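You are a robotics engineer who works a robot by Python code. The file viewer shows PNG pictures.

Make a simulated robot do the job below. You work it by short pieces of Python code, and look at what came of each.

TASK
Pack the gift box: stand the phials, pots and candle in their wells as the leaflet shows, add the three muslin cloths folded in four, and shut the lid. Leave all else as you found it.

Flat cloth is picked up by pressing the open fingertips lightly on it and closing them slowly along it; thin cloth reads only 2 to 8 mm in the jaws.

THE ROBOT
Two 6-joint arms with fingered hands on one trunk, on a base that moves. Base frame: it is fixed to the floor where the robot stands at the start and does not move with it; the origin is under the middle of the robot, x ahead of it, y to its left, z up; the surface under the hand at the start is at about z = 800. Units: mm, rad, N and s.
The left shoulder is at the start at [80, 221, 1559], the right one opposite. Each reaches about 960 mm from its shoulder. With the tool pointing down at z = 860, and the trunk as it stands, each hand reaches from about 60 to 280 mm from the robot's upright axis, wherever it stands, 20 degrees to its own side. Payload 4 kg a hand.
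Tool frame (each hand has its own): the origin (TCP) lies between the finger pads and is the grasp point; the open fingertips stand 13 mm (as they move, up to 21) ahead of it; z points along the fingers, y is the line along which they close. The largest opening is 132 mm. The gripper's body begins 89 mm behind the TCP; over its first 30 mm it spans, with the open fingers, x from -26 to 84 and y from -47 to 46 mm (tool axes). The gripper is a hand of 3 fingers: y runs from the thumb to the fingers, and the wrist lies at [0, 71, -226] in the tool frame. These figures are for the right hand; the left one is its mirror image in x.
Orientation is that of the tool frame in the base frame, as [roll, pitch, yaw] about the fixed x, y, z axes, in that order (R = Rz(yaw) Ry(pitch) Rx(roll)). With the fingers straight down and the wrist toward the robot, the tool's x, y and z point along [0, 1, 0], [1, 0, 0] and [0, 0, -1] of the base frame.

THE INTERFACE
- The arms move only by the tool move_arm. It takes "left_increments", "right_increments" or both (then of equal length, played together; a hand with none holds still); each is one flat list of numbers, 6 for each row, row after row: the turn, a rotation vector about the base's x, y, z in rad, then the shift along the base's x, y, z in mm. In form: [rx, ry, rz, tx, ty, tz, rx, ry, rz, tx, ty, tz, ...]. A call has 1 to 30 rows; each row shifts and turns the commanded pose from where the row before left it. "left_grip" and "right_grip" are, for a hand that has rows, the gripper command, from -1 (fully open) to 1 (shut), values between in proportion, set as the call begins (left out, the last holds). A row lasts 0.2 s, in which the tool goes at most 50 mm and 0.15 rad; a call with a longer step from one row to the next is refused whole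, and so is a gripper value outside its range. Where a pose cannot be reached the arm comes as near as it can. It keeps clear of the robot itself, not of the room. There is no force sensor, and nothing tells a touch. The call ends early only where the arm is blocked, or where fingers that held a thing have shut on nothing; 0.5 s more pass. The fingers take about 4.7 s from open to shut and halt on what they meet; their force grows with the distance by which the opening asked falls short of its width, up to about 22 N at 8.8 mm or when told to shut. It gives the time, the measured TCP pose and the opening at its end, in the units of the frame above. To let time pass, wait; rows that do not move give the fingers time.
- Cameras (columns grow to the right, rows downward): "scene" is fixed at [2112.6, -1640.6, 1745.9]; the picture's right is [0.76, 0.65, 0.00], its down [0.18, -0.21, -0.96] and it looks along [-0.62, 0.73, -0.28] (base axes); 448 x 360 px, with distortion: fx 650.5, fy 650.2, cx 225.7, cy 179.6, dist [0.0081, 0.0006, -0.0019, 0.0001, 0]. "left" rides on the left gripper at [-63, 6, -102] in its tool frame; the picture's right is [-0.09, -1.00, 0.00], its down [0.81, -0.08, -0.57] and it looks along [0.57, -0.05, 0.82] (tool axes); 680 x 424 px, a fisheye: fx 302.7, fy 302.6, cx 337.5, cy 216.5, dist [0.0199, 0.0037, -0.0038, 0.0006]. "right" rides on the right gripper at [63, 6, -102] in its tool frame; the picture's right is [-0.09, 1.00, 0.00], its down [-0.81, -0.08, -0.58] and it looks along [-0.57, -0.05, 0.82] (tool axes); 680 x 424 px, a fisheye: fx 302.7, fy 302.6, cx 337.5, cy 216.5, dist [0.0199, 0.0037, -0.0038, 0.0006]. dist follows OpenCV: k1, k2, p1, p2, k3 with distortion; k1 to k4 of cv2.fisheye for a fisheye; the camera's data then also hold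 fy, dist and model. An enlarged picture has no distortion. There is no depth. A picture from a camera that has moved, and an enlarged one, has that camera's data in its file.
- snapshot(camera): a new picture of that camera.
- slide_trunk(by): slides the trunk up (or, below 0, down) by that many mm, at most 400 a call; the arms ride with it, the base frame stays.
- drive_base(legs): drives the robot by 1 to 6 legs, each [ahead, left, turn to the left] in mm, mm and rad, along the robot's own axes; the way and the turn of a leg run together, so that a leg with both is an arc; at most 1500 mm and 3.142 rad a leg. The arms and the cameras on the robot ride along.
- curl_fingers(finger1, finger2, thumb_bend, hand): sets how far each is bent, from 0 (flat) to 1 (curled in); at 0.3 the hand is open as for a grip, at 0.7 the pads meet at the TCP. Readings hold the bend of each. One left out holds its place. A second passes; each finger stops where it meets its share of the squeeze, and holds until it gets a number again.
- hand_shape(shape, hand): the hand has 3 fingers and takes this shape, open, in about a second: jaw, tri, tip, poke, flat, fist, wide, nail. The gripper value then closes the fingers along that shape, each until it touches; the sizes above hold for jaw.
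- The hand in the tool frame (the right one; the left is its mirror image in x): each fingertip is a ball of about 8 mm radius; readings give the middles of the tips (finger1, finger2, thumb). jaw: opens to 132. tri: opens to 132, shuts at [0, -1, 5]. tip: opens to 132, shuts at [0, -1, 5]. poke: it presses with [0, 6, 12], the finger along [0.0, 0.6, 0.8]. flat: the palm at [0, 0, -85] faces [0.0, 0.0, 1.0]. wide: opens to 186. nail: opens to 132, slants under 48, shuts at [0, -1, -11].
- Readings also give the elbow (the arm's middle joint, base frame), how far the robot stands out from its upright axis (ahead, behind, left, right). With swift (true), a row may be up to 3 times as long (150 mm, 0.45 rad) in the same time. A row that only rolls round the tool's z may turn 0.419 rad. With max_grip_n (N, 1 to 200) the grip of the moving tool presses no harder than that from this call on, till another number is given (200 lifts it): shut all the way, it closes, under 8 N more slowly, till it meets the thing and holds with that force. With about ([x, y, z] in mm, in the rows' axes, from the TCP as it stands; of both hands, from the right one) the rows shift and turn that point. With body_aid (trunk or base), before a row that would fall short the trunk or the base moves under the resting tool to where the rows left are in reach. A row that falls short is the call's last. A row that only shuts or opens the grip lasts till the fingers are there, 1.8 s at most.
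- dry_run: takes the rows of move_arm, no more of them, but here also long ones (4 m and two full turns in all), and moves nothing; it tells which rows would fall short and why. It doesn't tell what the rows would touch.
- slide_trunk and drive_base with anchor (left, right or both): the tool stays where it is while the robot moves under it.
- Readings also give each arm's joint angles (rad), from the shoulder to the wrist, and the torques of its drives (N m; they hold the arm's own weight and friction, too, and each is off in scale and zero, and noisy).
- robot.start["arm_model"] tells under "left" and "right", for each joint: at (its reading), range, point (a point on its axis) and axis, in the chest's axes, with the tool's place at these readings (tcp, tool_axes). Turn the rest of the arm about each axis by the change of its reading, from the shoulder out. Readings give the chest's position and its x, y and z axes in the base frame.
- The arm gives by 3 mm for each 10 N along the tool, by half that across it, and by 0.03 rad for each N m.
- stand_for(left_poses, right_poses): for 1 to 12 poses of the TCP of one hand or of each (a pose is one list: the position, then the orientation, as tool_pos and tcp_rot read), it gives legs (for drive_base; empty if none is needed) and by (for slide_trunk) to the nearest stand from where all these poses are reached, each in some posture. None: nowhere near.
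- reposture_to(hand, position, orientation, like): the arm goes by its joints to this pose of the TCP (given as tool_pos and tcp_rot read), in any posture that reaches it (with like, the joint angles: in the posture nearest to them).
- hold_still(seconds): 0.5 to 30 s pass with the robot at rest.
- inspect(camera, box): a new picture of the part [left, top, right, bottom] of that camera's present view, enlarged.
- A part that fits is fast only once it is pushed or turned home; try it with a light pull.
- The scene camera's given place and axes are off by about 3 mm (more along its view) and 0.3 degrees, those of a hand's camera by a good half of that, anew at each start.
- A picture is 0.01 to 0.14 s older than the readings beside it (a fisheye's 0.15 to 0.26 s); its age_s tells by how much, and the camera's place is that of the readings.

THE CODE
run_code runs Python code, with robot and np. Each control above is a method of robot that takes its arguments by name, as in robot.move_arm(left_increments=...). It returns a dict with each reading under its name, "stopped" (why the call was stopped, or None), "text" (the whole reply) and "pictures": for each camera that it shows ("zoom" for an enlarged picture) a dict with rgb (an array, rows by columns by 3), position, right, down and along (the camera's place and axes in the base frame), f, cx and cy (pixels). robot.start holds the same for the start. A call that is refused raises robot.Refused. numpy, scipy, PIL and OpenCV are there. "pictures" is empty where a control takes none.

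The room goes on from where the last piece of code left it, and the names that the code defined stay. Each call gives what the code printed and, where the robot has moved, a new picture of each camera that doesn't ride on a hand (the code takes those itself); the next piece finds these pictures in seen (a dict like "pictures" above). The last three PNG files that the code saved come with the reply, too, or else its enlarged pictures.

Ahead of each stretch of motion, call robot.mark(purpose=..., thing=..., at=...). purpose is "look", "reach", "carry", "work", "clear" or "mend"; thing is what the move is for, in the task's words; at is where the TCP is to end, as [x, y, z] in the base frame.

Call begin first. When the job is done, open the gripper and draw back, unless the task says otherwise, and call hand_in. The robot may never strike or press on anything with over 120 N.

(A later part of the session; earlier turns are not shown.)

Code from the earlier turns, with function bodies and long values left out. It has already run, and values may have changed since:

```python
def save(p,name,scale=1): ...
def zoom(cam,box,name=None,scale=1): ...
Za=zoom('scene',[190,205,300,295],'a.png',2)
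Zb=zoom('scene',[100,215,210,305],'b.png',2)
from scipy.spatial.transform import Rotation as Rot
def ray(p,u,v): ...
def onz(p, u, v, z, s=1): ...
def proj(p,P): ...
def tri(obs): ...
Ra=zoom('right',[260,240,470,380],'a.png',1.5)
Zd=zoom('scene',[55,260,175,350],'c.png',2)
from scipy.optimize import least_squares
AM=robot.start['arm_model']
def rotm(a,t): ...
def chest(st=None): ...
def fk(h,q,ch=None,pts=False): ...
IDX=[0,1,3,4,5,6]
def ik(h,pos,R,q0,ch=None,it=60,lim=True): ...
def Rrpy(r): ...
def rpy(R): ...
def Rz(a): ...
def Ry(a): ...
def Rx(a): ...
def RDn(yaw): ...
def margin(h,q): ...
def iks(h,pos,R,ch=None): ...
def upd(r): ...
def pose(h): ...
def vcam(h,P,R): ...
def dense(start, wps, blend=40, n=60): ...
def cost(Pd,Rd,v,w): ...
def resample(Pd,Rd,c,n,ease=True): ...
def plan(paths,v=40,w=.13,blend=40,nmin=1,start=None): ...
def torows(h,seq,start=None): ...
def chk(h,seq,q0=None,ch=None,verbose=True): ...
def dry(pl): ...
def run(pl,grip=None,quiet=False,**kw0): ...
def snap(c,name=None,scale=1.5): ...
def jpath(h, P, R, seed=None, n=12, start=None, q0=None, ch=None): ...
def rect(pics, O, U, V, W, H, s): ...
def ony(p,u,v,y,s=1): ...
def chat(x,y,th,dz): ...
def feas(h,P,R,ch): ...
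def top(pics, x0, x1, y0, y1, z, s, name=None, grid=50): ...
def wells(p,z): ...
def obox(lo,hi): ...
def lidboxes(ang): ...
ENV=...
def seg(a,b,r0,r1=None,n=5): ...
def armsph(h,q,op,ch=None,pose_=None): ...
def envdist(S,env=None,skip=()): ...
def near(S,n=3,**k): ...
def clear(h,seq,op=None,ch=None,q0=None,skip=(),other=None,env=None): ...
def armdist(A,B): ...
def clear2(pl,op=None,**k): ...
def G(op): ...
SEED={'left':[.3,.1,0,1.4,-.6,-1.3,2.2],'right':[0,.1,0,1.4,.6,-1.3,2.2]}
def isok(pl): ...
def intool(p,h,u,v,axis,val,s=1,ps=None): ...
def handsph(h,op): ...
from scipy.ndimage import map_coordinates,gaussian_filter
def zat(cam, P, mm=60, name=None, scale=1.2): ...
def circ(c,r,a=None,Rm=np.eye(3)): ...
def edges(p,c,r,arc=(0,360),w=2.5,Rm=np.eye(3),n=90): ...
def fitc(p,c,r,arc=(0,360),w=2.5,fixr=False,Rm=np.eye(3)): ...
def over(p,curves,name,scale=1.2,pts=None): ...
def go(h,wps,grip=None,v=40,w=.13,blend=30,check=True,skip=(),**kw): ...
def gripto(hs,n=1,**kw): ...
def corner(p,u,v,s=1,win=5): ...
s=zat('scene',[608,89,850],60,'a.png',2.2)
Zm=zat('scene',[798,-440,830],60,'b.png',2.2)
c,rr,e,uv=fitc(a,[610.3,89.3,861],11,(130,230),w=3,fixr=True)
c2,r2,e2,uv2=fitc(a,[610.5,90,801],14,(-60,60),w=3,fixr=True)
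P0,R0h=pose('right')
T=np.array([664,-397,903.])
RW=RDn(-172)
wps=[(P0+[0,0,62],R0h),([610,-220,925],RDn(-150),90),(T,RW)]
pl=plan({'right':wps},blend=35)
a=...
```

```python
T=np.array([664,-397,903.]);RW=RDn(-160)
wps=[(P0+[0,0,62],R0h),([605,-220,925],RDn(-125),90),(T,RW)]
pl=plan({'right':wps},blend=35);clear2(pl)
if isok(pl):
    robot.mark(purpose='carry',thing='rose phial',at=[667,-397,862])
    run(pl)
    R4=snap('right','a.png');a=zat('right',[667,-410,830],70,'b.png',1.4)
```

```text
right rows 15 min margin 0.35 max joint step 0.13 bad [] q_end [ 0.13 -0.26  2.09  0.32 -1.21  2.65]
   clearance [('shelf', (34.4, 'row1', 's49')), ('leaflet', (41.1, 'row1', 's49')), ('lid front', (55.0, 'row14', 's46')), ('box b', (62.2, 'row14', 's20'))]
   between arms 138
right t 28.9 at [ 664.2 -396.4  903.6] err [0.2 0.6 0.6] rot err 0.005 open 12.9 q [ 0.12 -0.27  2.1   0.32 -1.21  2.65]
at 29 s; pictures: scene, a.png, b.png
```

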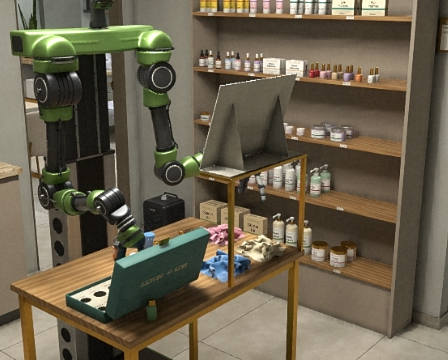

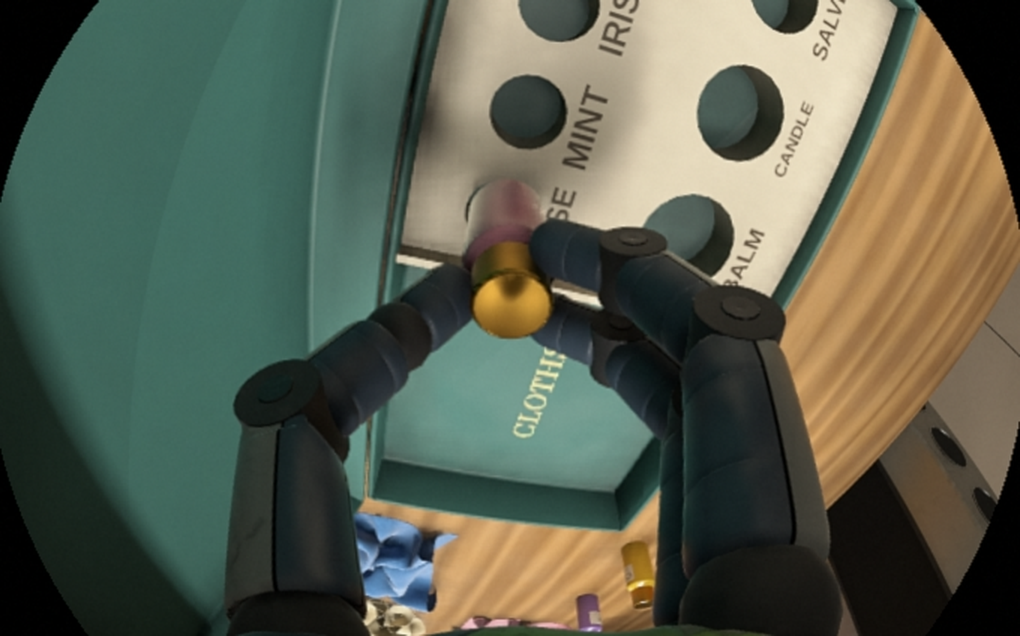

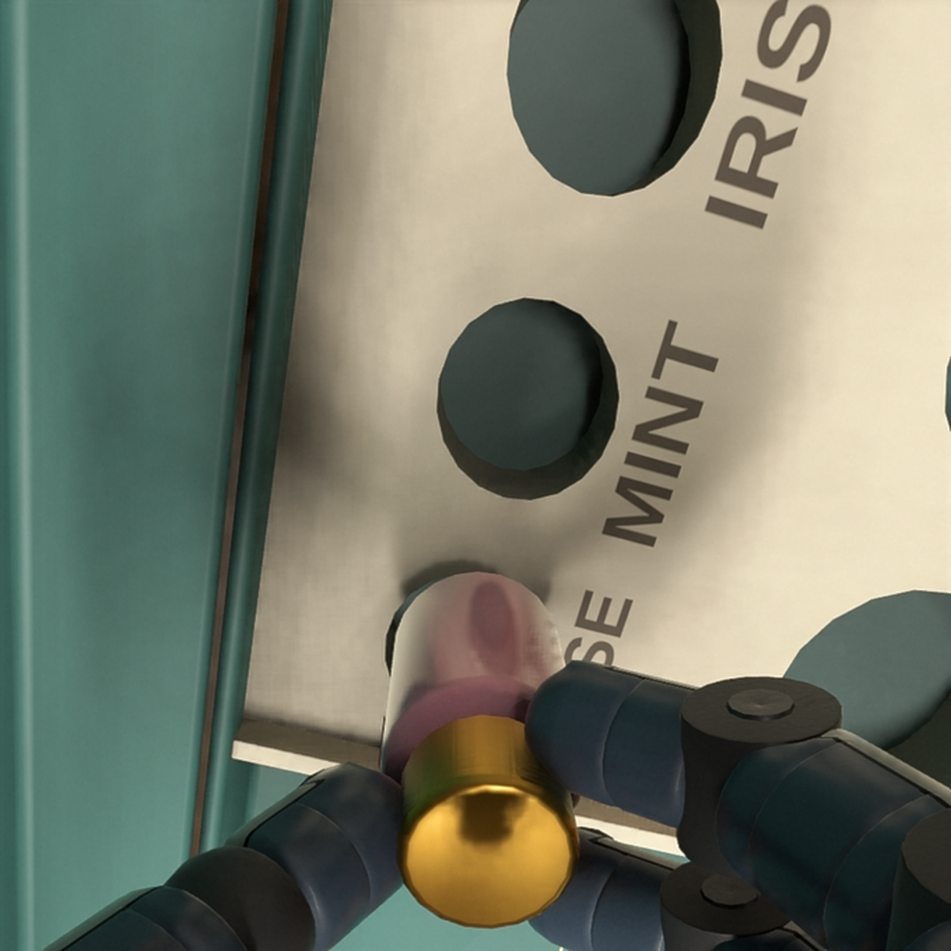

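```python
W0={'mint':(667.3,-441.3,15),'iris':(667.7,-486,15),'citrus':(668.1,-530.6,15),'balm':(581.3,-407,24),'candle':(581.9,-470.8,21),'salve':(582.4,-527.6,17)}
Wz=zoom('right',[290,0,590,200],'a.png',1.4)
def wellfit(p,x,y,z,r):
    for w in(7,3): c,rr,e,uv=fitc(p,[x,y,z],r,w=w);x,y,r=c[0],c[1],rr
    return c,rr,e
for z in(821,823,825,827):
    print('z',z)
    for k,(x,y,r) in W0.items():
        if k=='balm': continue
        sh=(z-823)*(abs(y+157)/222)
        c1,r1,e1=wellfit(Ra,x,y+sh,z,r);c2,r2,e2=wellfit(Wz,x,y+2,z,r)
        print('  ',k,c1[:2],r1,e1,'|',c2[:2],r2,e2)
```

```text
z 821
   mint [ 667.86 -443.93] 15.2 0.05 | [ 665.67 -432.33] 15.42 0.05
   iris [ 668.24 -488.97] 15.17 0.05 | [ 666.08 -478.14] 15.42 0.05
   citrus [ 668.63 -533.99] 15.13 0.05 | [ 666.38 -523.39] 15.02 0.1
   candle [ 581.7 -473.6] 21.31 0.1 | [ 578.57 -462.34] 21.57 0.05
   salve [ 582.24 -530.94] 17.19 0.08 | [ 579.16 -520.54] 17.46 0.05
z 823
   mint [ 667.33 -441.38] 15.06 0.05 | [ 665.83 -432.59] 15.25 0.05
   iris [ 667.7  -486.01] 15.03 0.05 | [ 666.24 -477.9 ] 15.26 0.05
   citrus [ 668.09 -530.64] 15.0 0.05 | [ 666.53 -522.66] 14.85 0.11
   candle [ 581.93 -470.78] 21.11 0.1 | [ 579.67 -462.28] 21.34 0.05
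   salve [ 582.47 -527.61] 17.04 0.07 | [ 580.25 -519.85] 17.27 0.05
z 825
   mint [ 666.79 -438.82] 14.92 0.05 | [ 666.   -432.84] 15.09 0.05
   iris [ 667.16 -483.06] 14.9 0.05 | [ 666.4  -477.66] 15.09 0.05
   citrus [ 667.55 -527.28] 14.86 0.05 | [ 666.68 -521.93] 14.68 0.11
   candle [ 582.16 -467.97] 20.93 0.1 | [ 580.77 -462.22] 21.1 0.05
   salve [ 582.69 -524.29] 16.89 0.1 | [ 581.35 -519.16] 17.08 0.05
z 827
   mint [ 666.25 -436.27] 14.79 0.05 | [ 666.16 -433.1 ] 14.92 0.05
   iris [ 666.63 -480.1 ] 14.76 0.05 | [ 666.56 -477.43] 14.93 0.05
   citrus [ 667.   -523.93] 14.73 0.05 | [ 667.7  -527.21] 0.37 0.05
   candle [ 582.39 -465.15] 20.74 0.09 | [ 581.88 -462.15] 20.87 0.05
   salve [ 582.92 -520.96] 16.73 0.06 | [ 582.45 -518.47] 16.89 0.05
at 29 s; pictures: a.png
```

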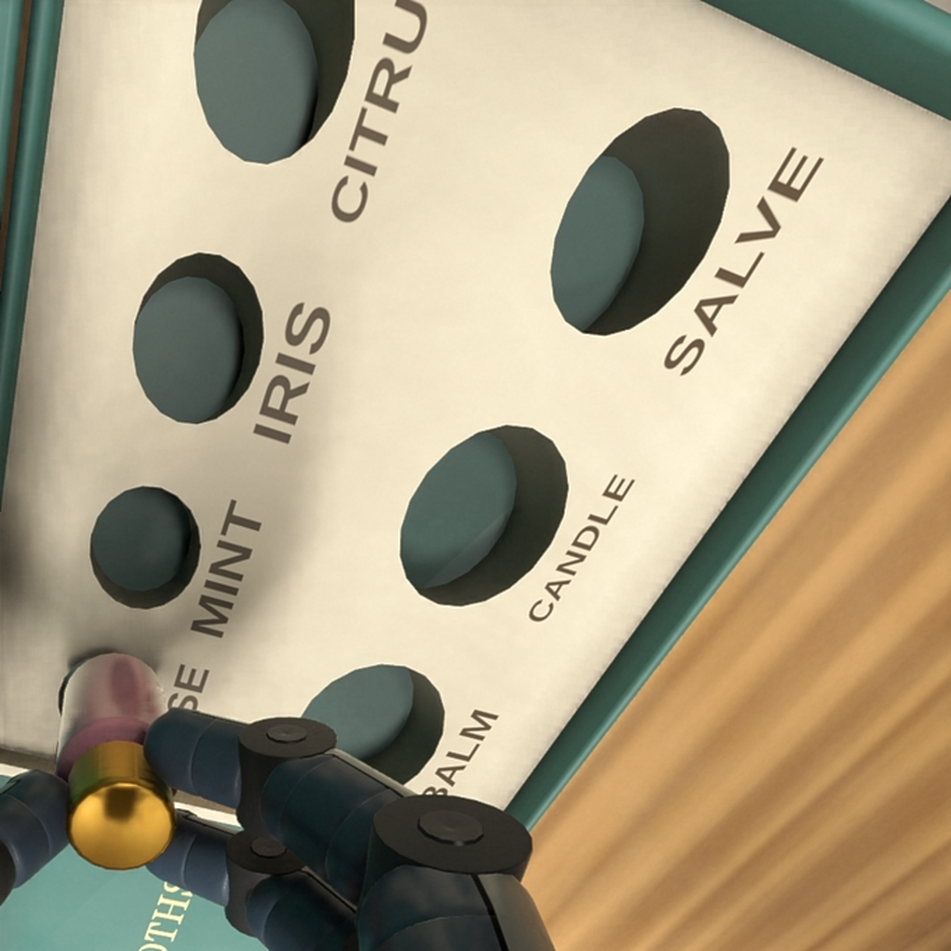

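```python
ZI=828.5
WELL={}
for k,(x,y,r) in W0.items():
    if k in('balm','citrus'): continue
    c,rr,e=wellfit(Wz,x,y+8,ZI,r);WELL[k]=c;print(k,c,rr,e)
d=WELL['mint']-WELL['iris'];WELL['rose']=WELL['mint']+d;WELL['citrus']=WELL['iris']-d;print(WELL)
def cylfit(p,foot,axis,r,H,rt,name=None,sides=(8,34),z_sig=.5,topspan=60,footspan=65,w0=2.5,hf=1.0):
    # silhouette fit of a held upright round thing: foot centre and axis
    im=gaussian_filter(p['rgb'].astype(float),(1,1,0));cam=np.array(p['position'])
    t=np.r_[foot,axis[0]/axis[2],axis[1]/axis[2]];t0=t.copy()
    def model(t,dr=0):
        ax=np.r_[t[3],t[4],1];ax/=np.linalg.norm(ax);v=cam-t[:3];e1=v-ax*(v@ax);D=np.linalg.norm(e1);e1/=D;e2=np.cross(ax,e1);Rm=np.stack([e1,e2,ax],1)
        an=np.arccos(r/D);L=[circ(t[:3]+ax*hf,r+dr,np.radians(np.linspace(-footspan,footspan,30)),Rm),circ(t[:3]+ax*H,rt+dr,np.radians(np.linspace(180-topspan,180+topspan,30)),Rm)]
        for hh in np.linspace(*sides,12): L.append(circ(t[:3]+ax*hh,r+dr,np.array([an,-an]),Rm))
        return np.vstack(L)
    for w in(w0,1.2,.7):
        drs=np.arange(-w,w,.05);uv=np.array([proj(p,model(t,d_)) for d_ in drs])
        pr=np.stack([map_coordinates(im[...,k],[uv[...,1],uv[...,0]],order=1) for k in range(3)],-1)
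        g=gaussian_filter(np.linalg.norm(np.gradient(pr,axis=0),axis=-1),(2,0));i=g.argmax(0);E=uv[i,np.arange(uv.shape[1])]
        def res(t):
            a0=proj(p,model(t));a1=proj(p,model(t,1.))-a0
            return np.r_[((E-a0)*a1).sum(1)/(a1*a1).sum(1),(t[2]-t0[2])/z_sig*.15]
        s=least_squares(res,t,loss='cauchy',f_scale=.15,x_scale=[1,1,1,.02,.02]);t=s.x
    if name: over(p,[model(t)],name,1.4,E)
    ax=np.r_[t[3],t[4],1];ax/=np.linalg.norm(ax)
    print('foot',t[:3],'lean deg',np.degrees(t[3:]),'top',t[:3]+ax*H,'res %.2f'%np.median(np.abs(s.fun)))
    return t[:3],ax
P,R=pose('right');a=zat('right',P+[0,0,-25],42)
foot,ax=cylfit(a,P+[0,0,-58.6],[0,0,1],14,61.2,10.8,'a.png')
over(a,[circ(WELL['rose'],14.8),circ(WELL['mint'],14.8)],'b.png',1.4)
```

```text
mint [ 666.28 -433.29  828.5 ] 14.8 0.05
iris [ 666.68 -477.25  828.5 ] 14.8 0.05
candle [ 582.71 -462.1   828.5 ] 20.7 0.05
salve [ 583.27 -517.95  828.5 ] 16.75 0.05
{'mint': array([ 666.28, -433.29,  828.5 ]), 'iris': array([ 666.68, -477.25,  828.5 ]), 'candle': array([ 582.71, -462.1 ,  828.5 ]), 'salve': array([ 583.27, -517.95,  828.5 ]), 'rose': array([ 665.89, -389.33,  828.5 ]), 'citrus': array([ 667.08, -521.21,  828.5 ])}
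foot [ 665.19 -396.64  845.53] lean deg [-1.7  2.1] top [ 663.38 -394.4   906.66] res 0.04
at 29 s; pictures: a.png, b.png
```

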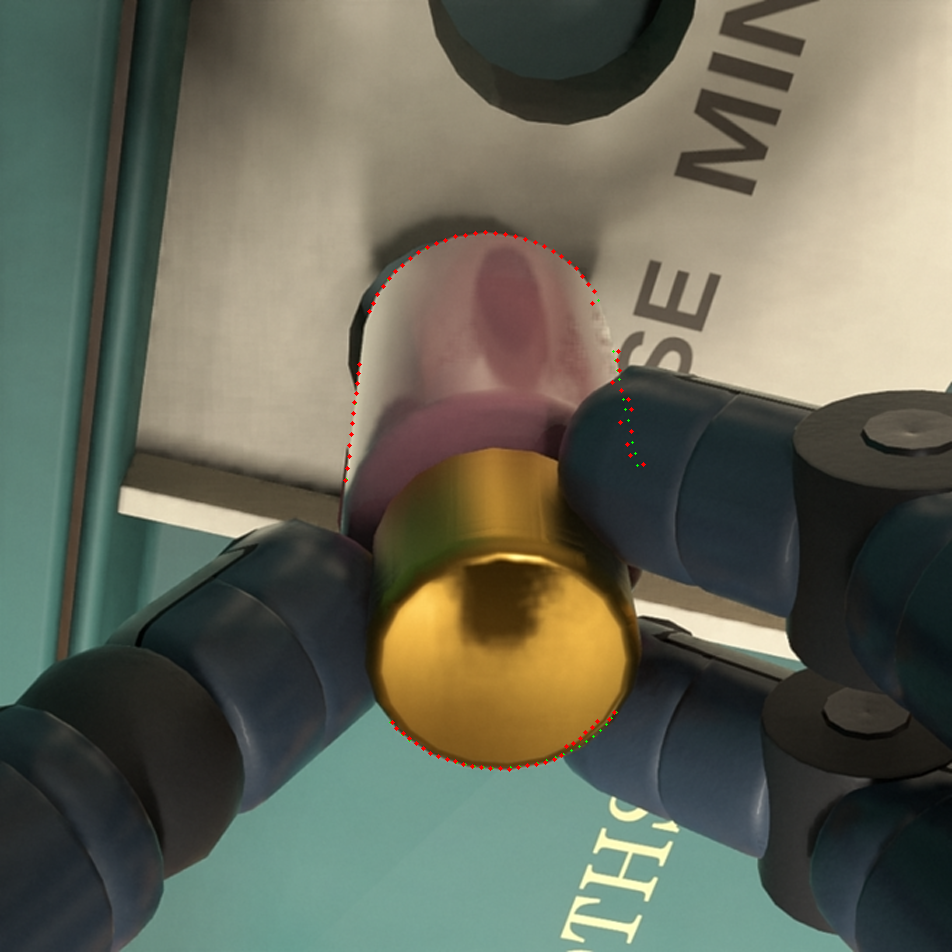

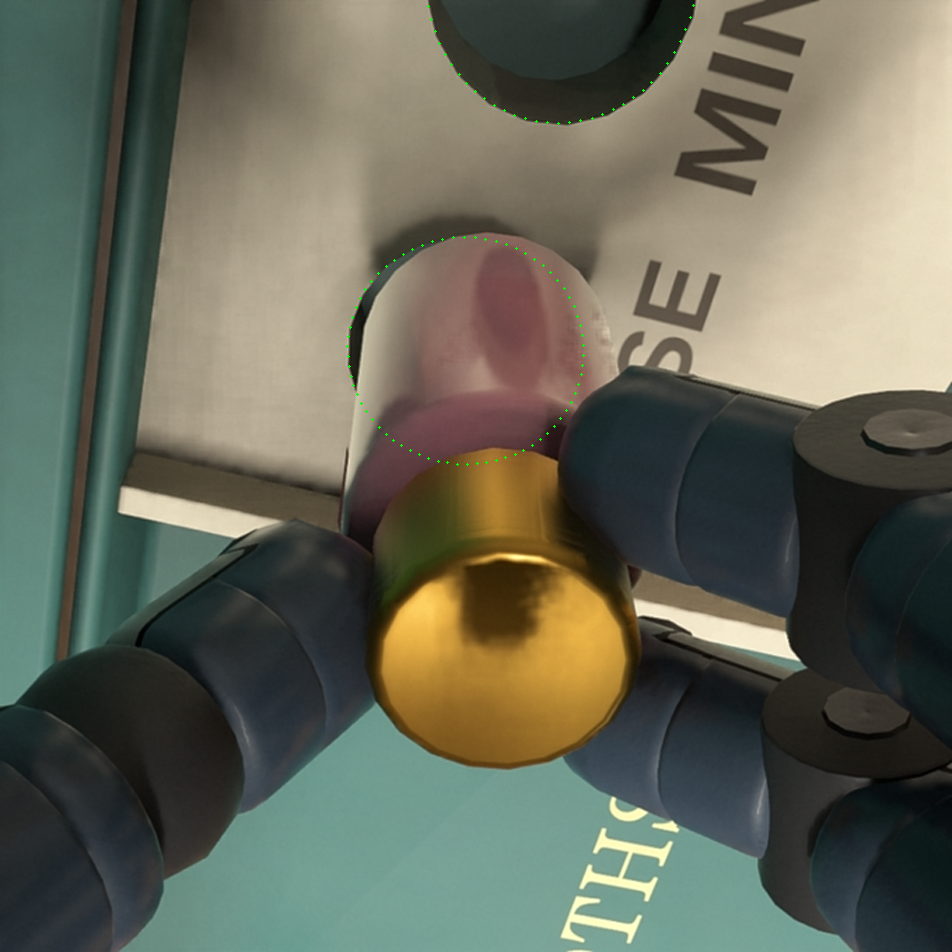

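```python
def bring(h,foot,ax,tgt,k=1.):
    P,R=pose(h);v=np.cross(ax,[0,0,1]);Rc=Rot.from_rotvec(v*k).as_matrix()
    return np.array(tgt)+Rc@(P-foot),Rc@R
Pn,Rn=bring('right',foot,ax,WELL['rose']+[0,0,3])
go('right',[(Pn,Rn)],v=9,check=False)
def wellcheck(name,r=14,H=61.2,rt=10.8,nb='mint',rw=14.8,zf=None,**k):
    P,R=pose('right');a=zat('right',P+[0,0,-25],60)
    f0=P+R@FT['foot'];f,ax=cylfit(a,f0,R@FT['ax'],r,H,rt,'a.png',**k)
    return a,f,ax
FT={'foot':R.T@(foot-P),'ax':R.T@ax}
a,foot,ax=wellcheck('rose')
c,rr,e=wellfit(a,*WELL['mint'][:2],ZI,14.8);print('mint well now',c,rr,e);wc=c+WELL['rose']-WELL['mint'];print('offset well-foot',wc-foot)
over(a,[circ(wc,14.8)],'b.png',1.4)
```

```text
right t 29.8 at [ 666.9 -391.6  889.1] err [ 0.28 -0.38 -0.44] rot err 0.001 open 12.9 q [ 0.13 -0.25  2.05  0.35 -1.2   2.65]
foot [ 666.42 -389.76  831.37] lean deg [-0.2  -0.16] top [ 666.21 -389.93  892.57] res 0.05
mint well now [ 666.25 -432.95  828.5 ] 14.65 0.05
offset well-foot [-0.57  0.76 -2.87]
at 30 s; pictures: scene, a.png, b.png
```

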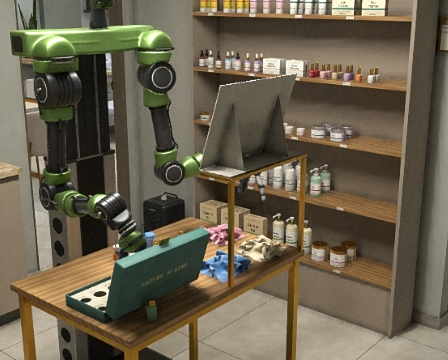

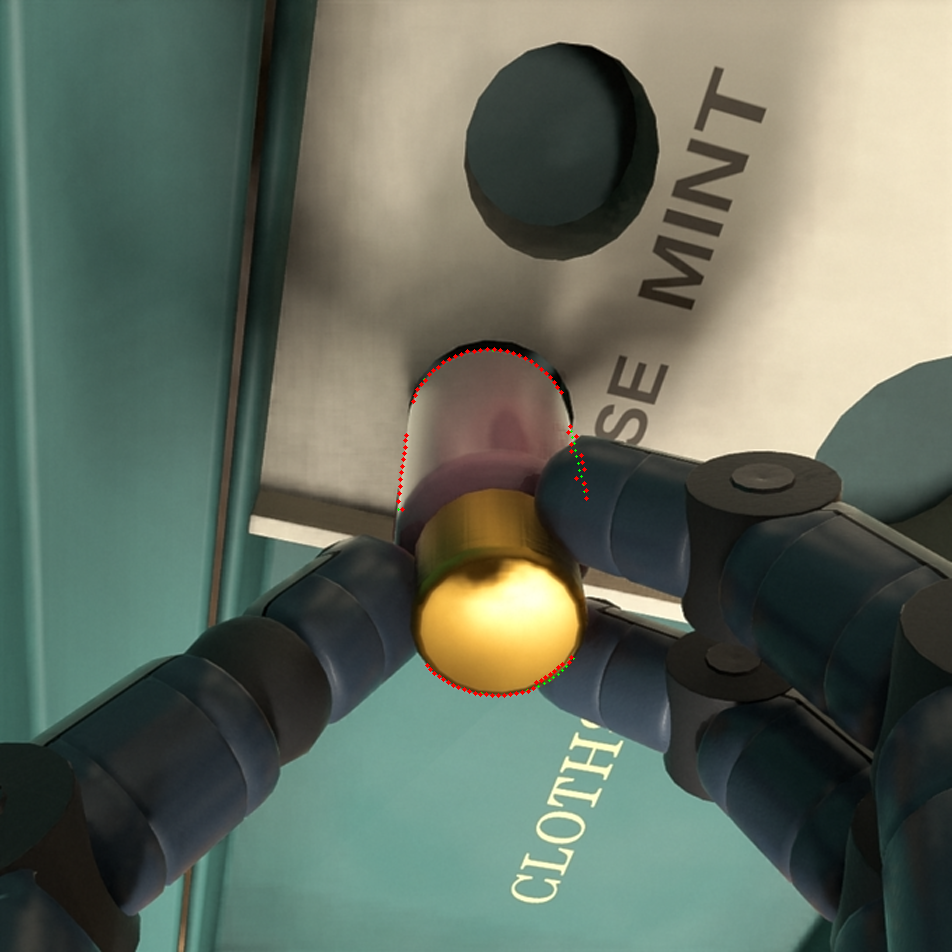

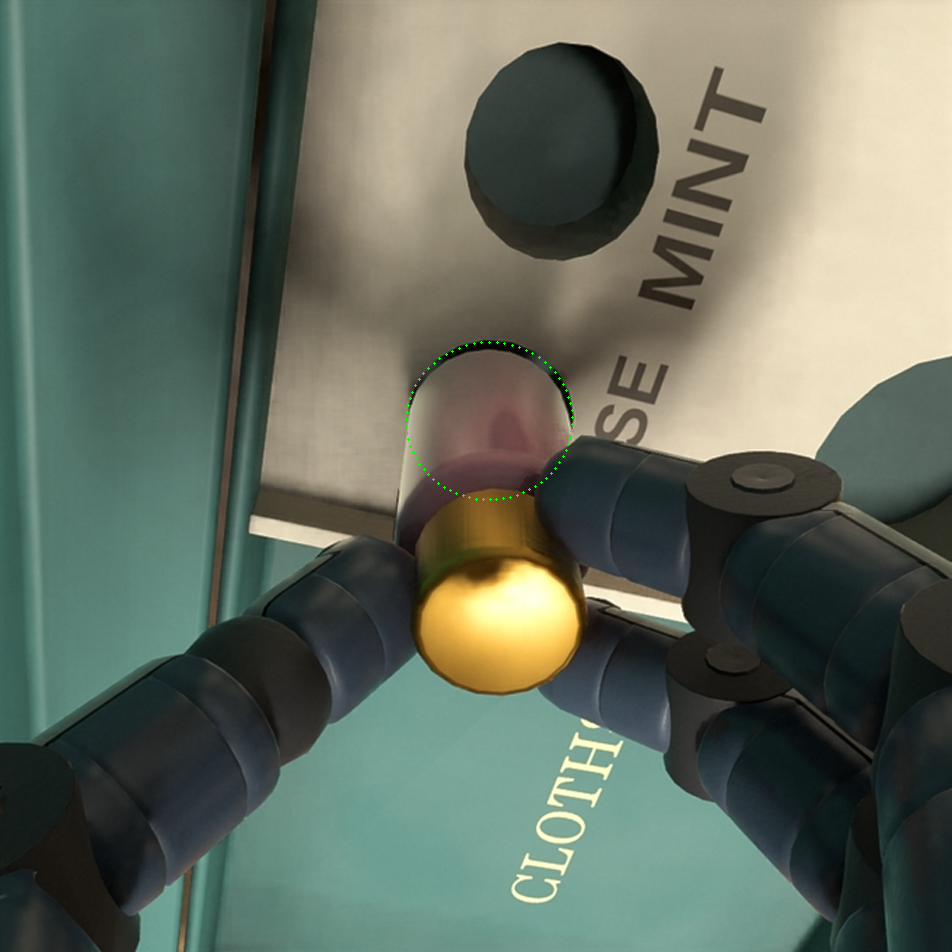

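```python
def rel(h,steps,grip=None,**kw):
    rows=np.zeros((len(steps),6));rows[:,3:]=steps
    a={h+'_increments':rows.ravel().tolist()}
    if grip is not None: a[h+'_grip']=float(grip)
    r=upd(robot.move_arm(**a,**kw));print(h,'t',r['t'],'at',r[h+'_tool_pos'],'rot',r[h+'_tcp_rot'],'open',r[h+'_opening'],r['stopped']);return r
rel('right',[[-.55,.65,-1.5],[0,0,-3.5],[0,0,-4]])
a,foot,ax=wellcheck('rose');P,R=pose('right');print(R.T@(foot-P),FT['foot'])
```

```text
right t 31.0 at [666.4, -390.5, 880.0] rot [3.129, 0.04, -1.222] open 12.9 None
foot [ 665.97 -389.    822.17] lean deg [-0.31  0.31] top [ 665.64 -388.67  883.37] res 0.11
[ 0.76 -0.84 57.84] [ 0.27 -0.75 58.07]
at 31 s; pictures: scene, a.png
```

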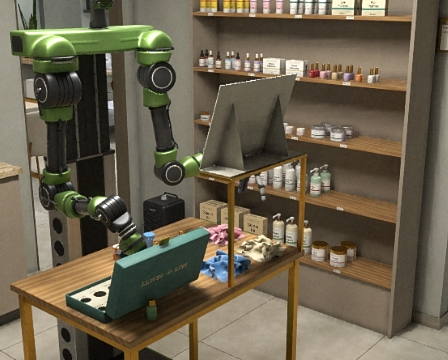

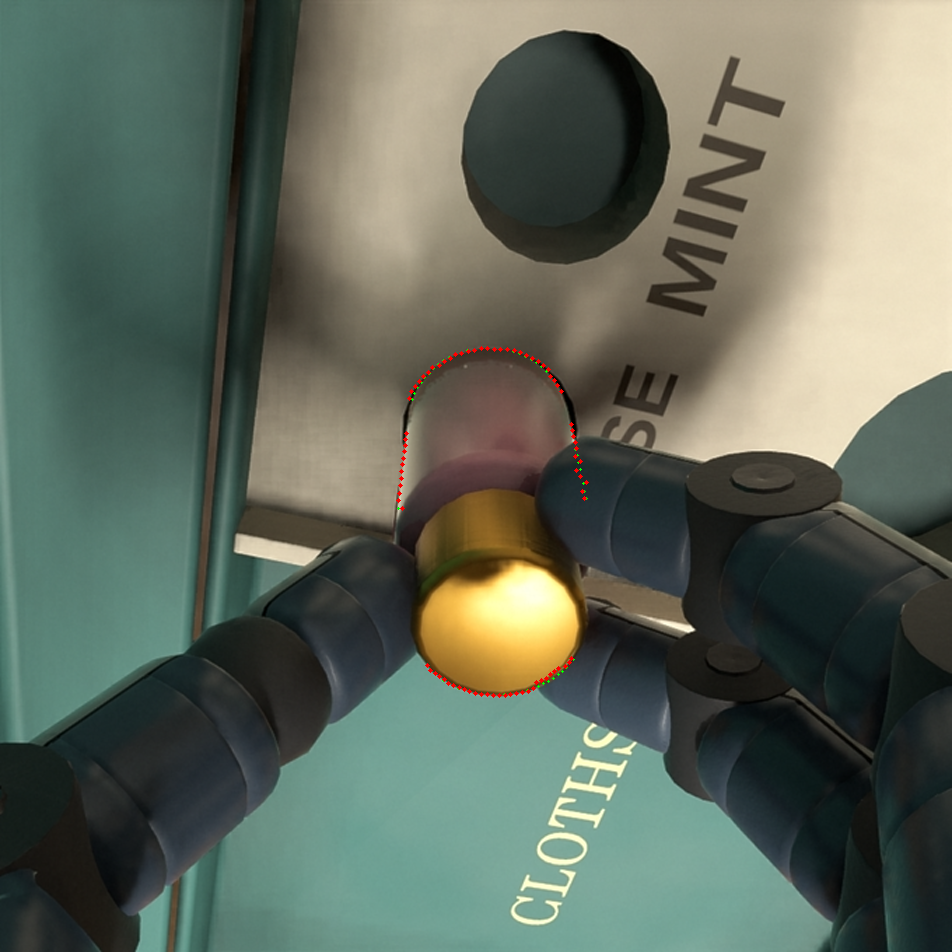

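```python
for z in (802,804,806): print(z,fitc(a,np.r_[WELL['mint'][:2],z],14.8,(70,190),w=1.5)[:3])
rel('right',[[0,0,-7],[0,0,-6],[0,0,-4]])
a1=zat('right',pose('right')[0]+[0,0,-25],60,'a.png')
robot.mark(purpose='clear',thing='rose phial',at=pose('right')[0].tolist())
gripto({'right':G(44)})
a2=zat('right',pose('right')[0]+[0,0,-25],60,'b.png')
print(fitc(a2,np.r_[WELL['rose'][:2],865],10.8,(30,190),w=3)[:3])
```

```text
802 (array([ 666.26, -433.39,  802.  ]), 15.07, 0.05)
804 (array([ 666.48, -433.63,  804.  ]), 14.91, 0.05)
806 (array([ 666.7 , -433.85,  806.  ]), 14.73, 0.05)
right t 32.1 at [666.5, -390.4, 863.3] rot [3.131, 0.04, -1.222] open 12.9 None
right t 33.4 opening 43.3 tips [[12.2, 30.1, 5.0], [-11.7, 29.9, 5.3], [0.4, -30.9, 3.8]] at [666.5, -390.4, 863.3] None
(array([ 664.46, -387.09,  865.  ]), 10.99, 0.05)
at 33 s; pictures: scene, a.png, b.png
```

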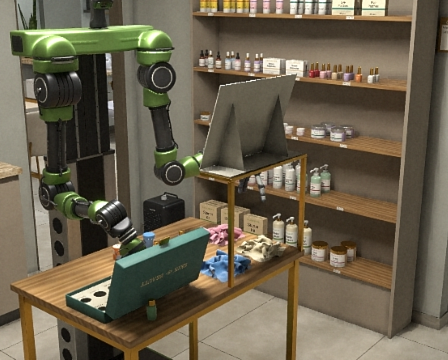

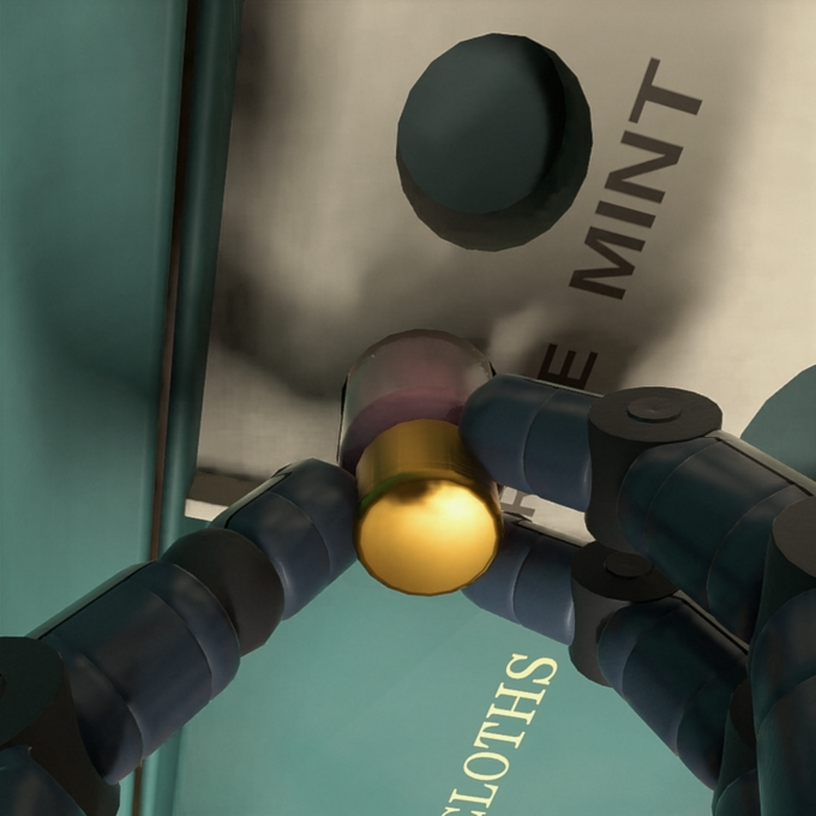

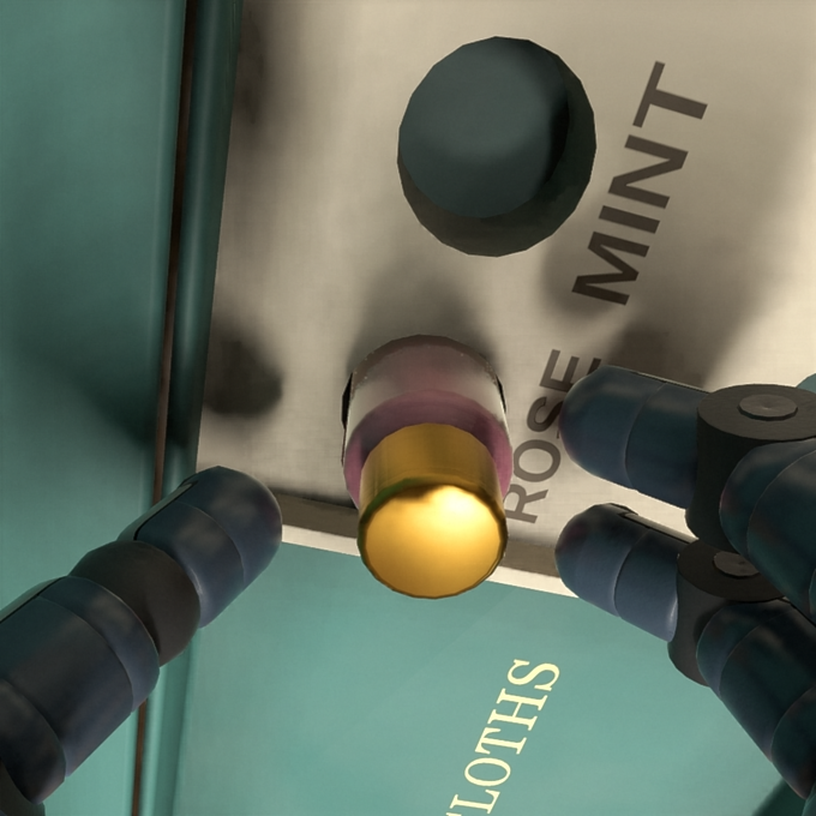

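```python
cal=[(Zd,335,275,2,WELL['candle']),(Zd,229,321,2,WELL['salve']),(Za,252,262,2,[609.3,89.5,862]),(Zb,657,125,2,[444.3,47,862]),(Zb,278,311,2,[449,-202,842])]
A=[];B=[]
for p,u,v,s,X in cal:
    A.append(ray(p,(u+.5)/s-.5,(v+.5)/s-.5));d=np.array(X)-p['position'];B.append(d/np.linalg.norm(d))
A=np.array(A);B=np.array(B);sR=least_squares(lambda t:np.r_[(Rot.from_rotvec(t).apply(A)-B).ravel(),t*.05],np.zeros(3));SC=Rot.from_rotvec(sR.x).as_matrix()
print(np.degrees(sR.x),np.linalg.norm(A@SC.T-B,axis=1)*2200)
def fixs(p):
    p=dict(p)
    for k in('right','down','along'): p[k]=SC@np.array(p[k])
    return p
Zdf=fixs(Zd);Zmf=fixs(Zm);Zbf=fixs(Zb)
print('mint foot',onz(Zmf,518,503,800,2.2),'top',onz(Zmf,510,254,862,2.2))
print('box foot near right',onz(Zdf,84,364,800,2),'far right',onz(Zdf,374,499,800,2))
for uv in [(452,30),(516,83),(437,464),(375,418),(78,279)]: print(uv,ony(Zdf,*uv,-546,2))
for uv in [(820,93),(886,141),(794,510)]: print(uv,ony(Zbf,*uv,-186,2))
for uv in [(480,243),(565,170),(555,216),(497,198)]: print('tab',uv,ony(Zbf,*uv,-386 if uv[0]<500 else -346,2))
```

```text
[0.06 0.07 0.15] [2.   2.42 0.59 1.74 2.85]
mint foot [ 788.71 -433.16  800.  ] top [ 787.14 -431.52  862.  ]
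box foot near right [ 523.44 -551.39  800.  ] far right [ 707.88 -547.24  800.  ]
(452, 30) [ 769.43 -546.   1018.26]
(516, 83) [ 805.19 -546.   1006.75]
(437, 464) [ 746.91 -546.    828.46]
(375, 418) [ 709.82 -546.    835.83]
(78, 279) [ 515.81 -546.    834.84]
(820, 93) [ 770.03 -186.   1021.69]
(886, 141) [ 805.87 -186.   1009.68]
(794, 510) [ 752.65 -186.    832.26]
tab (480, 243) [ 779.55 -386.   1019.65]
tab (565, 170) [ 785.22 -346.   1038.74]
tab (555, 216) [ 779.13 -346.   1018.45]
tab (497, 198) [ 789.53 -386.   1040.29]
at 33 s; pictures: none, as the robot has not moved
```

```python
HINGE=np.array([711,-367,835.]);LIDL=195;LIDT=39
def lidboxes(ang):
    a=np.radians(ang);u=np.array([-np.cos(a),0,np.sin(a)]);n=np.array([np.sin(a),0,np.cos(a)]);R=np.stack([u,[0,1,0],n],1);W=182
    def bx(u0,u1,y0,y1,n0,n1): return(HINGE+u*(u0+u1)/2+np.array([0,(y0+y1)/2,0])+n*(n0+n1)/2,R,np.array([(u1-u0)/2,(y1-y0)/2,(n1-n0)/2]))
    return {'lid top':bx(0,LIDL,-W,W,LIDT-4,LIDT),'lid front':bx(LIDL-4,LIDL,-W,W,0,LIDT),'lid r':bx(0,LIDL,-W,-W+4,0,LIDT),'lid l':bx(0,LIDL,W-4,W,0,LIDT),'lid back':bx(0,4,-W,W,0,LIDT),'tab':bx(LIDL,LIDL+22,-22,22,6,16)}
ENV.update(lidboxes(107.6))
ENV.update({'box f':obox([517,-549,800],[522,-186,836]),'box b':obox([706,-549,800],[711,-186,836]),'box l':obox([517,-191,800],[711,-186,836]),'box r':obox([517,-549,800],[711,-544,836]),'insert':obox([517,-549,800],[711,-367,828.5]),'rose':obox([654,-401,828],[678,-377,867])})
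TILT=28
def mintR(yaw,t=TILT): return Rz(yaw+90)@Ry(t)@RDn(-90)
for t in (24,26,28,30):
    R=mintR(-90,t);P=np.array([788,-432,835.])-R[:,2]*5
    q,ep,er=ik('right',P,R,[.2,.6,0,.7,.6,-1.8,1.5]);print(t,q[IDX],round(ep,1),near(armsph('right',q,46,None,(P,R))))
    for yaw in(-150,-165,-180,-195):
        R=mintR(yaw,t);P=np.r_[WELL['mint'][:2],845]-R[:,2]*5
        q,ep,er=ik('right',P,R,[.2,0,0,1.7,.6,-1.3,2.5]);print('    ',yaw,q[IDX],round(ep,1),near(armsph('right',q,40,None,(P,R)),skip=('insert',)))
```

```text
24 [ 0.2   0.65  0.65  0.62 -1.8   1.51] 0.0 [('lid top', (14.5, 10)), ('lid front', (15.9, 54)), ('table', (22.1, 0))]
     -150 [ 0.46 -0.02  1.65  0.79 -1.51  2.32] 0.0 [('lid r', (0.9, 44)), ('box b', (9.9, 20)), ('lid back', (14.0, 21))]
     -165 [ 0.47 -0.1   1.73  0.75 -1.35  2.49] 0.0 [('box b', (7.5, 20)), ('lid back', (11.9, 20)), ('lid r', (15.2, 46))]
     -180 [ 0.47 -0.19  1.81  0.67 -1.17  2.7 ] 0.0 [('box b', (6.8, 20)), ('lid back', (11.0, 20)), ('rose', (18.5, 10))]
     -195 [ 0.44 -0.26  1.88  0.52 -0.99  2.97] 0.0 [('box b', (7.5, 20)), ('rose', (10.7, 10)), ('lid back', (11.9, 20))]
26 [ 0.2   0.71  0.53  0.61 -1.78  1.5 ] 0.0 [('lid top', (14.5, 10)), ('lid front', (20.7, 55)), ('table', (21.7, 0))]
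     -150 [ 0.47 -0.01  1.62  0.81 -1.53  2.32] 0.0 [('lid r', (-2.6, 44)), ('box b', (9.9, 20)), ('lid back', (13.7, 21))]
     -165 [ 0.49 -0.09  1.71  0.77 -1.36  2.49] 0.0 [('box b', (7.5, 20)), ('lid back', (11.9, 20)), ('lid r', (12.9, 46))]
     -180 [ 0.49 -0.18  1.79  0.7  -1.19  2.69] 0.0 [('box b', (6.8, 20)), ('lid back', (11.0, 20)), ('rose', (18.6, 10))]
     -195 [ 0.46 -0.26  1.87  0.57 -1.01  2.95] 0.0 [('box b', (7.5, 20)), ('rose', (10.9, 10)), ('lid back', (11.9, 20))]
28 [ 0.2   0.8   0.33  0.6  -1.72  1.46] 0.0 [('lid top', (14.6, 10)), ('table', (21.4, 0)), ('lid back', (23.2, 10))]
     -150 [ 0.48  0.01  1.59  0.83 -1.55  2.33] 0.0 [('lid r', (-5.9, 44)), ('box b', (9.9, 20)), ('lid back', (13.4, 21))]
     -165 [ 0.5  -0.08  1.69  0.8  -1.38  2.49] 0.0 [('box b', (7.5, 20)), ('lid r', (10.7, 46)), ('lid back', (11.9, 20))]
     -180 [ 0.51 -0.17  1.77  0.74 -1.2   2.68] 0.0 [('box b', (6.8, 20)), ('lid back', (11.0, 20)), ('rose', (18.8, 10))]
     -195 [ 0.49 -0.25  1.85  0.62 -1.02  2.92] 0.0 [('box b', (7.5, 20)), ('rose', (11.1, 10)), ('lid back', (11.9, 20))]
30 [ 0.2   0.9   0.12  0.59 -1.65  1.42] 7.5 [('lid top', (14.7, 10)), ('table', (21.0, 0)), ('lid back', (23.5, 10))]
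     -150 [ 0.49  0.03  1.56  0.84 -1.57  2.33] 0.0 [('lid r', (-9.1, 44)), ('box b', (9.9, 20)), ('lid back', (13.1, 21))]
     -165 [ 0.52 -0.06  1.66  0.82 -1.4   2.49] 0.0 [('box b', (7.5, 20)), ('lid r', (8.8, 46)), ('lid back', (11.9, 20))]
     -180 [ 0.53 -0.16  1.75  0.77 -1.22  2.67] 0.0 [('box b', (6.8, 20)), ('lid back', (11.0, 20)), ('rose', (19.0, 10))]
     -195 [ 0.51 -0.25  1.84  0.67 -1.03  2.9 ] 0.0 [('box b', (7.5, 20)), ('rose', (11.3, 10)), ('lid back', (11.9, 20))]
at 33 s; pictures: none, as the robot has not moved
```

```python
import time
from scipy.sparse import lil_matrix
_HC={}
def hs_(h,op):
    k=(h,round(op))
    if k not in _HC: _HC[k]=handsph(h,op)
    return _HC[k]
def fastS(h,q,op,extra=None):
    p,R,P,A=fk(h,q,None,True);H=hs_(h,op)
    if extra is not None: H=np.vstack([H,extra])
    H=H.copy();H[:,:3]=H[:,:3]@R.T+p
    t=np.linspace(0,1,7)[:,None]
    return np.vstack([H,np.c_[P[5]+A[5]*np.array([[-25],[0],[25]]),[46]*3],np.c_[P[4]+(P[5]-P[4])*t,np.linspace(42,36,7)],np.r_[P[3],62]]),p,R
def sdall(S,env):
    c=np.array([e[0] for e in env]);R=np.array([e[1] for e in env]);hs=np.array([e[2] for e in env])
    d=np.abs(np.einsum('bsi,bij->bsj',S[None,:,:3]-c[:,None],R))-hs[:,None]
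    return (np.linalg.norm(np.maximum(d,0),axis=2)+np.minimum(d.max(2),0)-S[None,:,3]).min(0)
def trajopt(h,qs,op,extra=None,want=30,keys=None,N=16,wob=.05):
    qs=np.array(qs);s=np.r_[0,np.cumsum(np.linalg.norm(np.diff(qs,axis=0),axis=1))];u=np.linspace(0,s[-1],N+2)
    Q=np.stack([np.interp(u,s,qs[:,j]) for j in range(7)],1);env=[ENV[k] for k in (keys or ENV)];rg=np.array(AM[h]['range'])[IDX]
    d0=sdall(fastS(h,Q[0],op,extra)[0],env).min();d1=sdall(fastS(h,Q[-1],op,extra)[0],env).min()
    wt=[min(want,d0+7*i,d1+7*(N+1-i)) for i in range(N+2)];ns=len(fastS(h,Q[0],op,extra)[0])
    def f(x):
        Q[1:-1,IDX]=x.reshape(N,6);o=[];ps=[]
        for i in range(N+2):
            S,p,R=fastS(h,Q[i],op,extra);ps.append(p)
            if 0<i<=N: o.append(np.r_[np.maximum(wt[i]-sdall(S,env),0)*wob,np.maximum(rg[:,0]+np.array([.1,.1,.3,.1,.1,.1])-Q[i,IDX],0)*20+np.maximum(Q[i,IDX]-rg[:,1]+.1,0)*20])
        ps=np.array(ps)
        return np.r_[np.concatenate(o),np.c_[np.diff(Q[:,IDX],2,axis=0)*3,np.diff(ps,2,axis=0)/60].ravel(),np.c_[np.diff(Q[:,IDX],axis=0)*.7,np.diff(ps,axis=0)/120].ravel()]
    m=ns+6;Sp=lil_matrix((N*m+N*9+(N+1)*9,N*6),dtype=int)
    for i in range(N):
        Sp[i*m:(i+1)*m,i*6:i*6+6]=1;Sp[N*m+max(i-1,0)*9:N*m+min(i+2,N)*9,i*6:i*6+6]=1;Sp[N*m+N*9+i*9:N*m+N*9+(i+2)*9,i*6:i*6+6]=1
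    r=least_squares(f,Q[1:-1,IDX].ravel(),jac_sparsity=Sp,max_nfev=40,diff_step=1e-4);f(r.x)
    return Q.copy()
def q2w(h,Q): return [(fk(h,q)[0],Rot.from_matrix(fk(h,q)[1]).as_matrix(),0) for q in Q]
def IK(h,P,R,seed=None):
    q,ep,er=ik(h,np.array(P,float),R,seed if seed is not None else SEED[h]);assert ep<1.5 and er<.02,(ep,er,q);return q
TILT=24;RM=mintR(-90,24);PM=np.array([788,-432,835.])-RM[:,2]*5
PMpre=PM+np.array([26,0,62.])
P0,R0h=pose('right')
qa=IK('right',P0+[0,0,35],R0h);qb=IK('right',PMpre,RM,[.2,.6,0,.7,.6,-1.8,1.5]);print(qb)
mids=[IK('right',[680,-440,1060],Ry(-15)@RDn(-130)),IK('right',[800,-450,1070],Ry(-15)@RDn(-105)),IK('right',[850,-440,990],Ry(0)@RDn(-95))]
t0=time.time();Qm=trajopt('right',[qa]+mids+[qb],44,want=32);print(time.time()-t0)
for q in Qm:
    S,p,R=fastS('right',q,44);print(q[IDX],p.round(),R[:,2],near(S,1))
```

```text
[ 0.2   0.68  0.    0.78  0.65 -1.93  1.62]
24.109487771987915
[ 0.13 -0.24  2.06  0.34 -1.22  2.66] [ 666. -390.  898.] [-0.02  0.03 -1.  ] [('rose', (22.6, 0))]
[ 0.16 -0.2   2.11  0.43 -1.33  2.57] [ 674. -390.  929.] [-0.    0.05 -1.  ] [('lid front', (41.4, 46))]
[ 0.19 -0.16  2.16  0.52 -1.43  2.49] [ 683. -389.  960.] [ 0.03  0.07 -1.  ] [('lid front', (31.8, 25))]
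[ 0.21 -0.11  2.19  0.61 -1.53  2.4 ] [ 693. -389.  990.] [ 0.07  0.08 -0.99] [('lid front', (33.3, 25))]
[ 0.23 -0.06  2.22  0.69 -1.61  2.32] [ 705. -389. 1019.] [ 0.12  0.08 -0.99] [('lid front', (34.0, 21))]
[ 0.24  0.    2.22  0.76 -1.69  2.24] [ 719. -390. 1044.] [ 0.17  0.08 -0.98] [('lid front', (31.9, 20))]
[ 0.25  0.07  2.21  0.81 -1.75  2.17] [ 736. -391. 1064.] [ 0.21  0.08 -0.97] [('tab', (31.4, 20))]
[ 0.24  0.14  2.16  0.85 -1.8   2.09] [ 757. -393. 1077.] [ 0.24  0.08 -0.97] [('tab', (31.1, 20))]
[ 0.24  0.21  2.07  0.86 -1.84  2.02] [ 781. -396. 1079.] [ 0.24  0.08 -0.97] [('tab', (31.9, 20))]
[ 0.23  0.28  1.97  0.86 -1.87  1.95] [ 805. -398. 1075.] [ 0.23  0.07 -0.97] [('tab', (34.0, 20))]
[ 0.21  0.35  1.84  0.85 -1.88  1.89] [ 828. -401. 1064.] [ 0.19  0.06 -0.98] [('lid front', (36.4, 10))]
[ 0.2   0.41  1.7   0.83 -1.9   1.83] [ 847. -405. 1049.] [ 0.14  0.05 -0.99] [('lid top', (31.4, 10))]
[ 0.2   0.47  1.55  0.81 -1.9   1.79] [ 860. -408. 1027.] [ 0.07  0.05 -1.  ] [('lid top', (31.3, 10))]
[ 0.19  0.52  1.4   0.78 -1.9   1.75] [ 865. -412. 1001.] [-0.01  0.04 -1.  ] [('lid top', (33.6, 11))]
[ 0.19  0.56  1.24  0.76 -1.9   1.72] [ 863. -417.  974.] [-0.11  0.03 -0.99] [('lid top', (33.0, 13))]
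[ 0.19  0.61  1.08  0.72 -1.9   1.69] [ 855. -422.  947.] [-0.2   0.03 -0.98] [('lid top', (31.3, 15))]
[ 0.19  0.65  0.93  0.69 -1.91  1.66] [ 839. -427.  922.] [-0.31  0.01 -0.95] [('lid top', (29.3, 15))]
[ 0.2   0.68  0.78  0.65 -1.93  1.62] [ 816. -432.  902.] [-0.41 -0.   -0.91] [('lid top', (20.5, 10))]
at 33 s; pictures: none, as the robot has not moved
```

```python
wps=[(P0+[0,0,35],R0h,0)]+q2w('right',Qm[1:-1])+[(PMpre,RM)]
pl=plan({'right':wps},v=28,w=.11);clear2(pl)
if isok(pl):
    robot.mark(purpose='reach',thing='mint phial',at=PM.tolist())
    run(pl,grip={'right':G(46)})
    R5=snap('right','a.png');a=zat('right',[788,-432,830],55,'b.png',1.2)
    s=zoom('scene',[110,180,250,330],'c.png',2)
```

```text
right rows 20 min margin 0.08 max joint step 0.16 bad [] q_end [ 0.2   0.68  0.78  0.65 -1.93  1.62]
   clearance [('rose', (8.4, 'row0', 's0')), ('lid top', (20.5, 'row19', 's10')), ('lid front', (24.1, 'row19', 's36')), ('lid back', (29.7, 'row0', 's20'))]
   between arms 331
right t 38.0 at [ 815.8 -432.9  901.5] err [-0.23 -0.9  -0.07] rot err 0.007 open 45.2 q [ 0.2   0.66  0.82  0.66 -1.96  1.63]
at 38 s; pictures: scene, a.png, b.png, c.png
```

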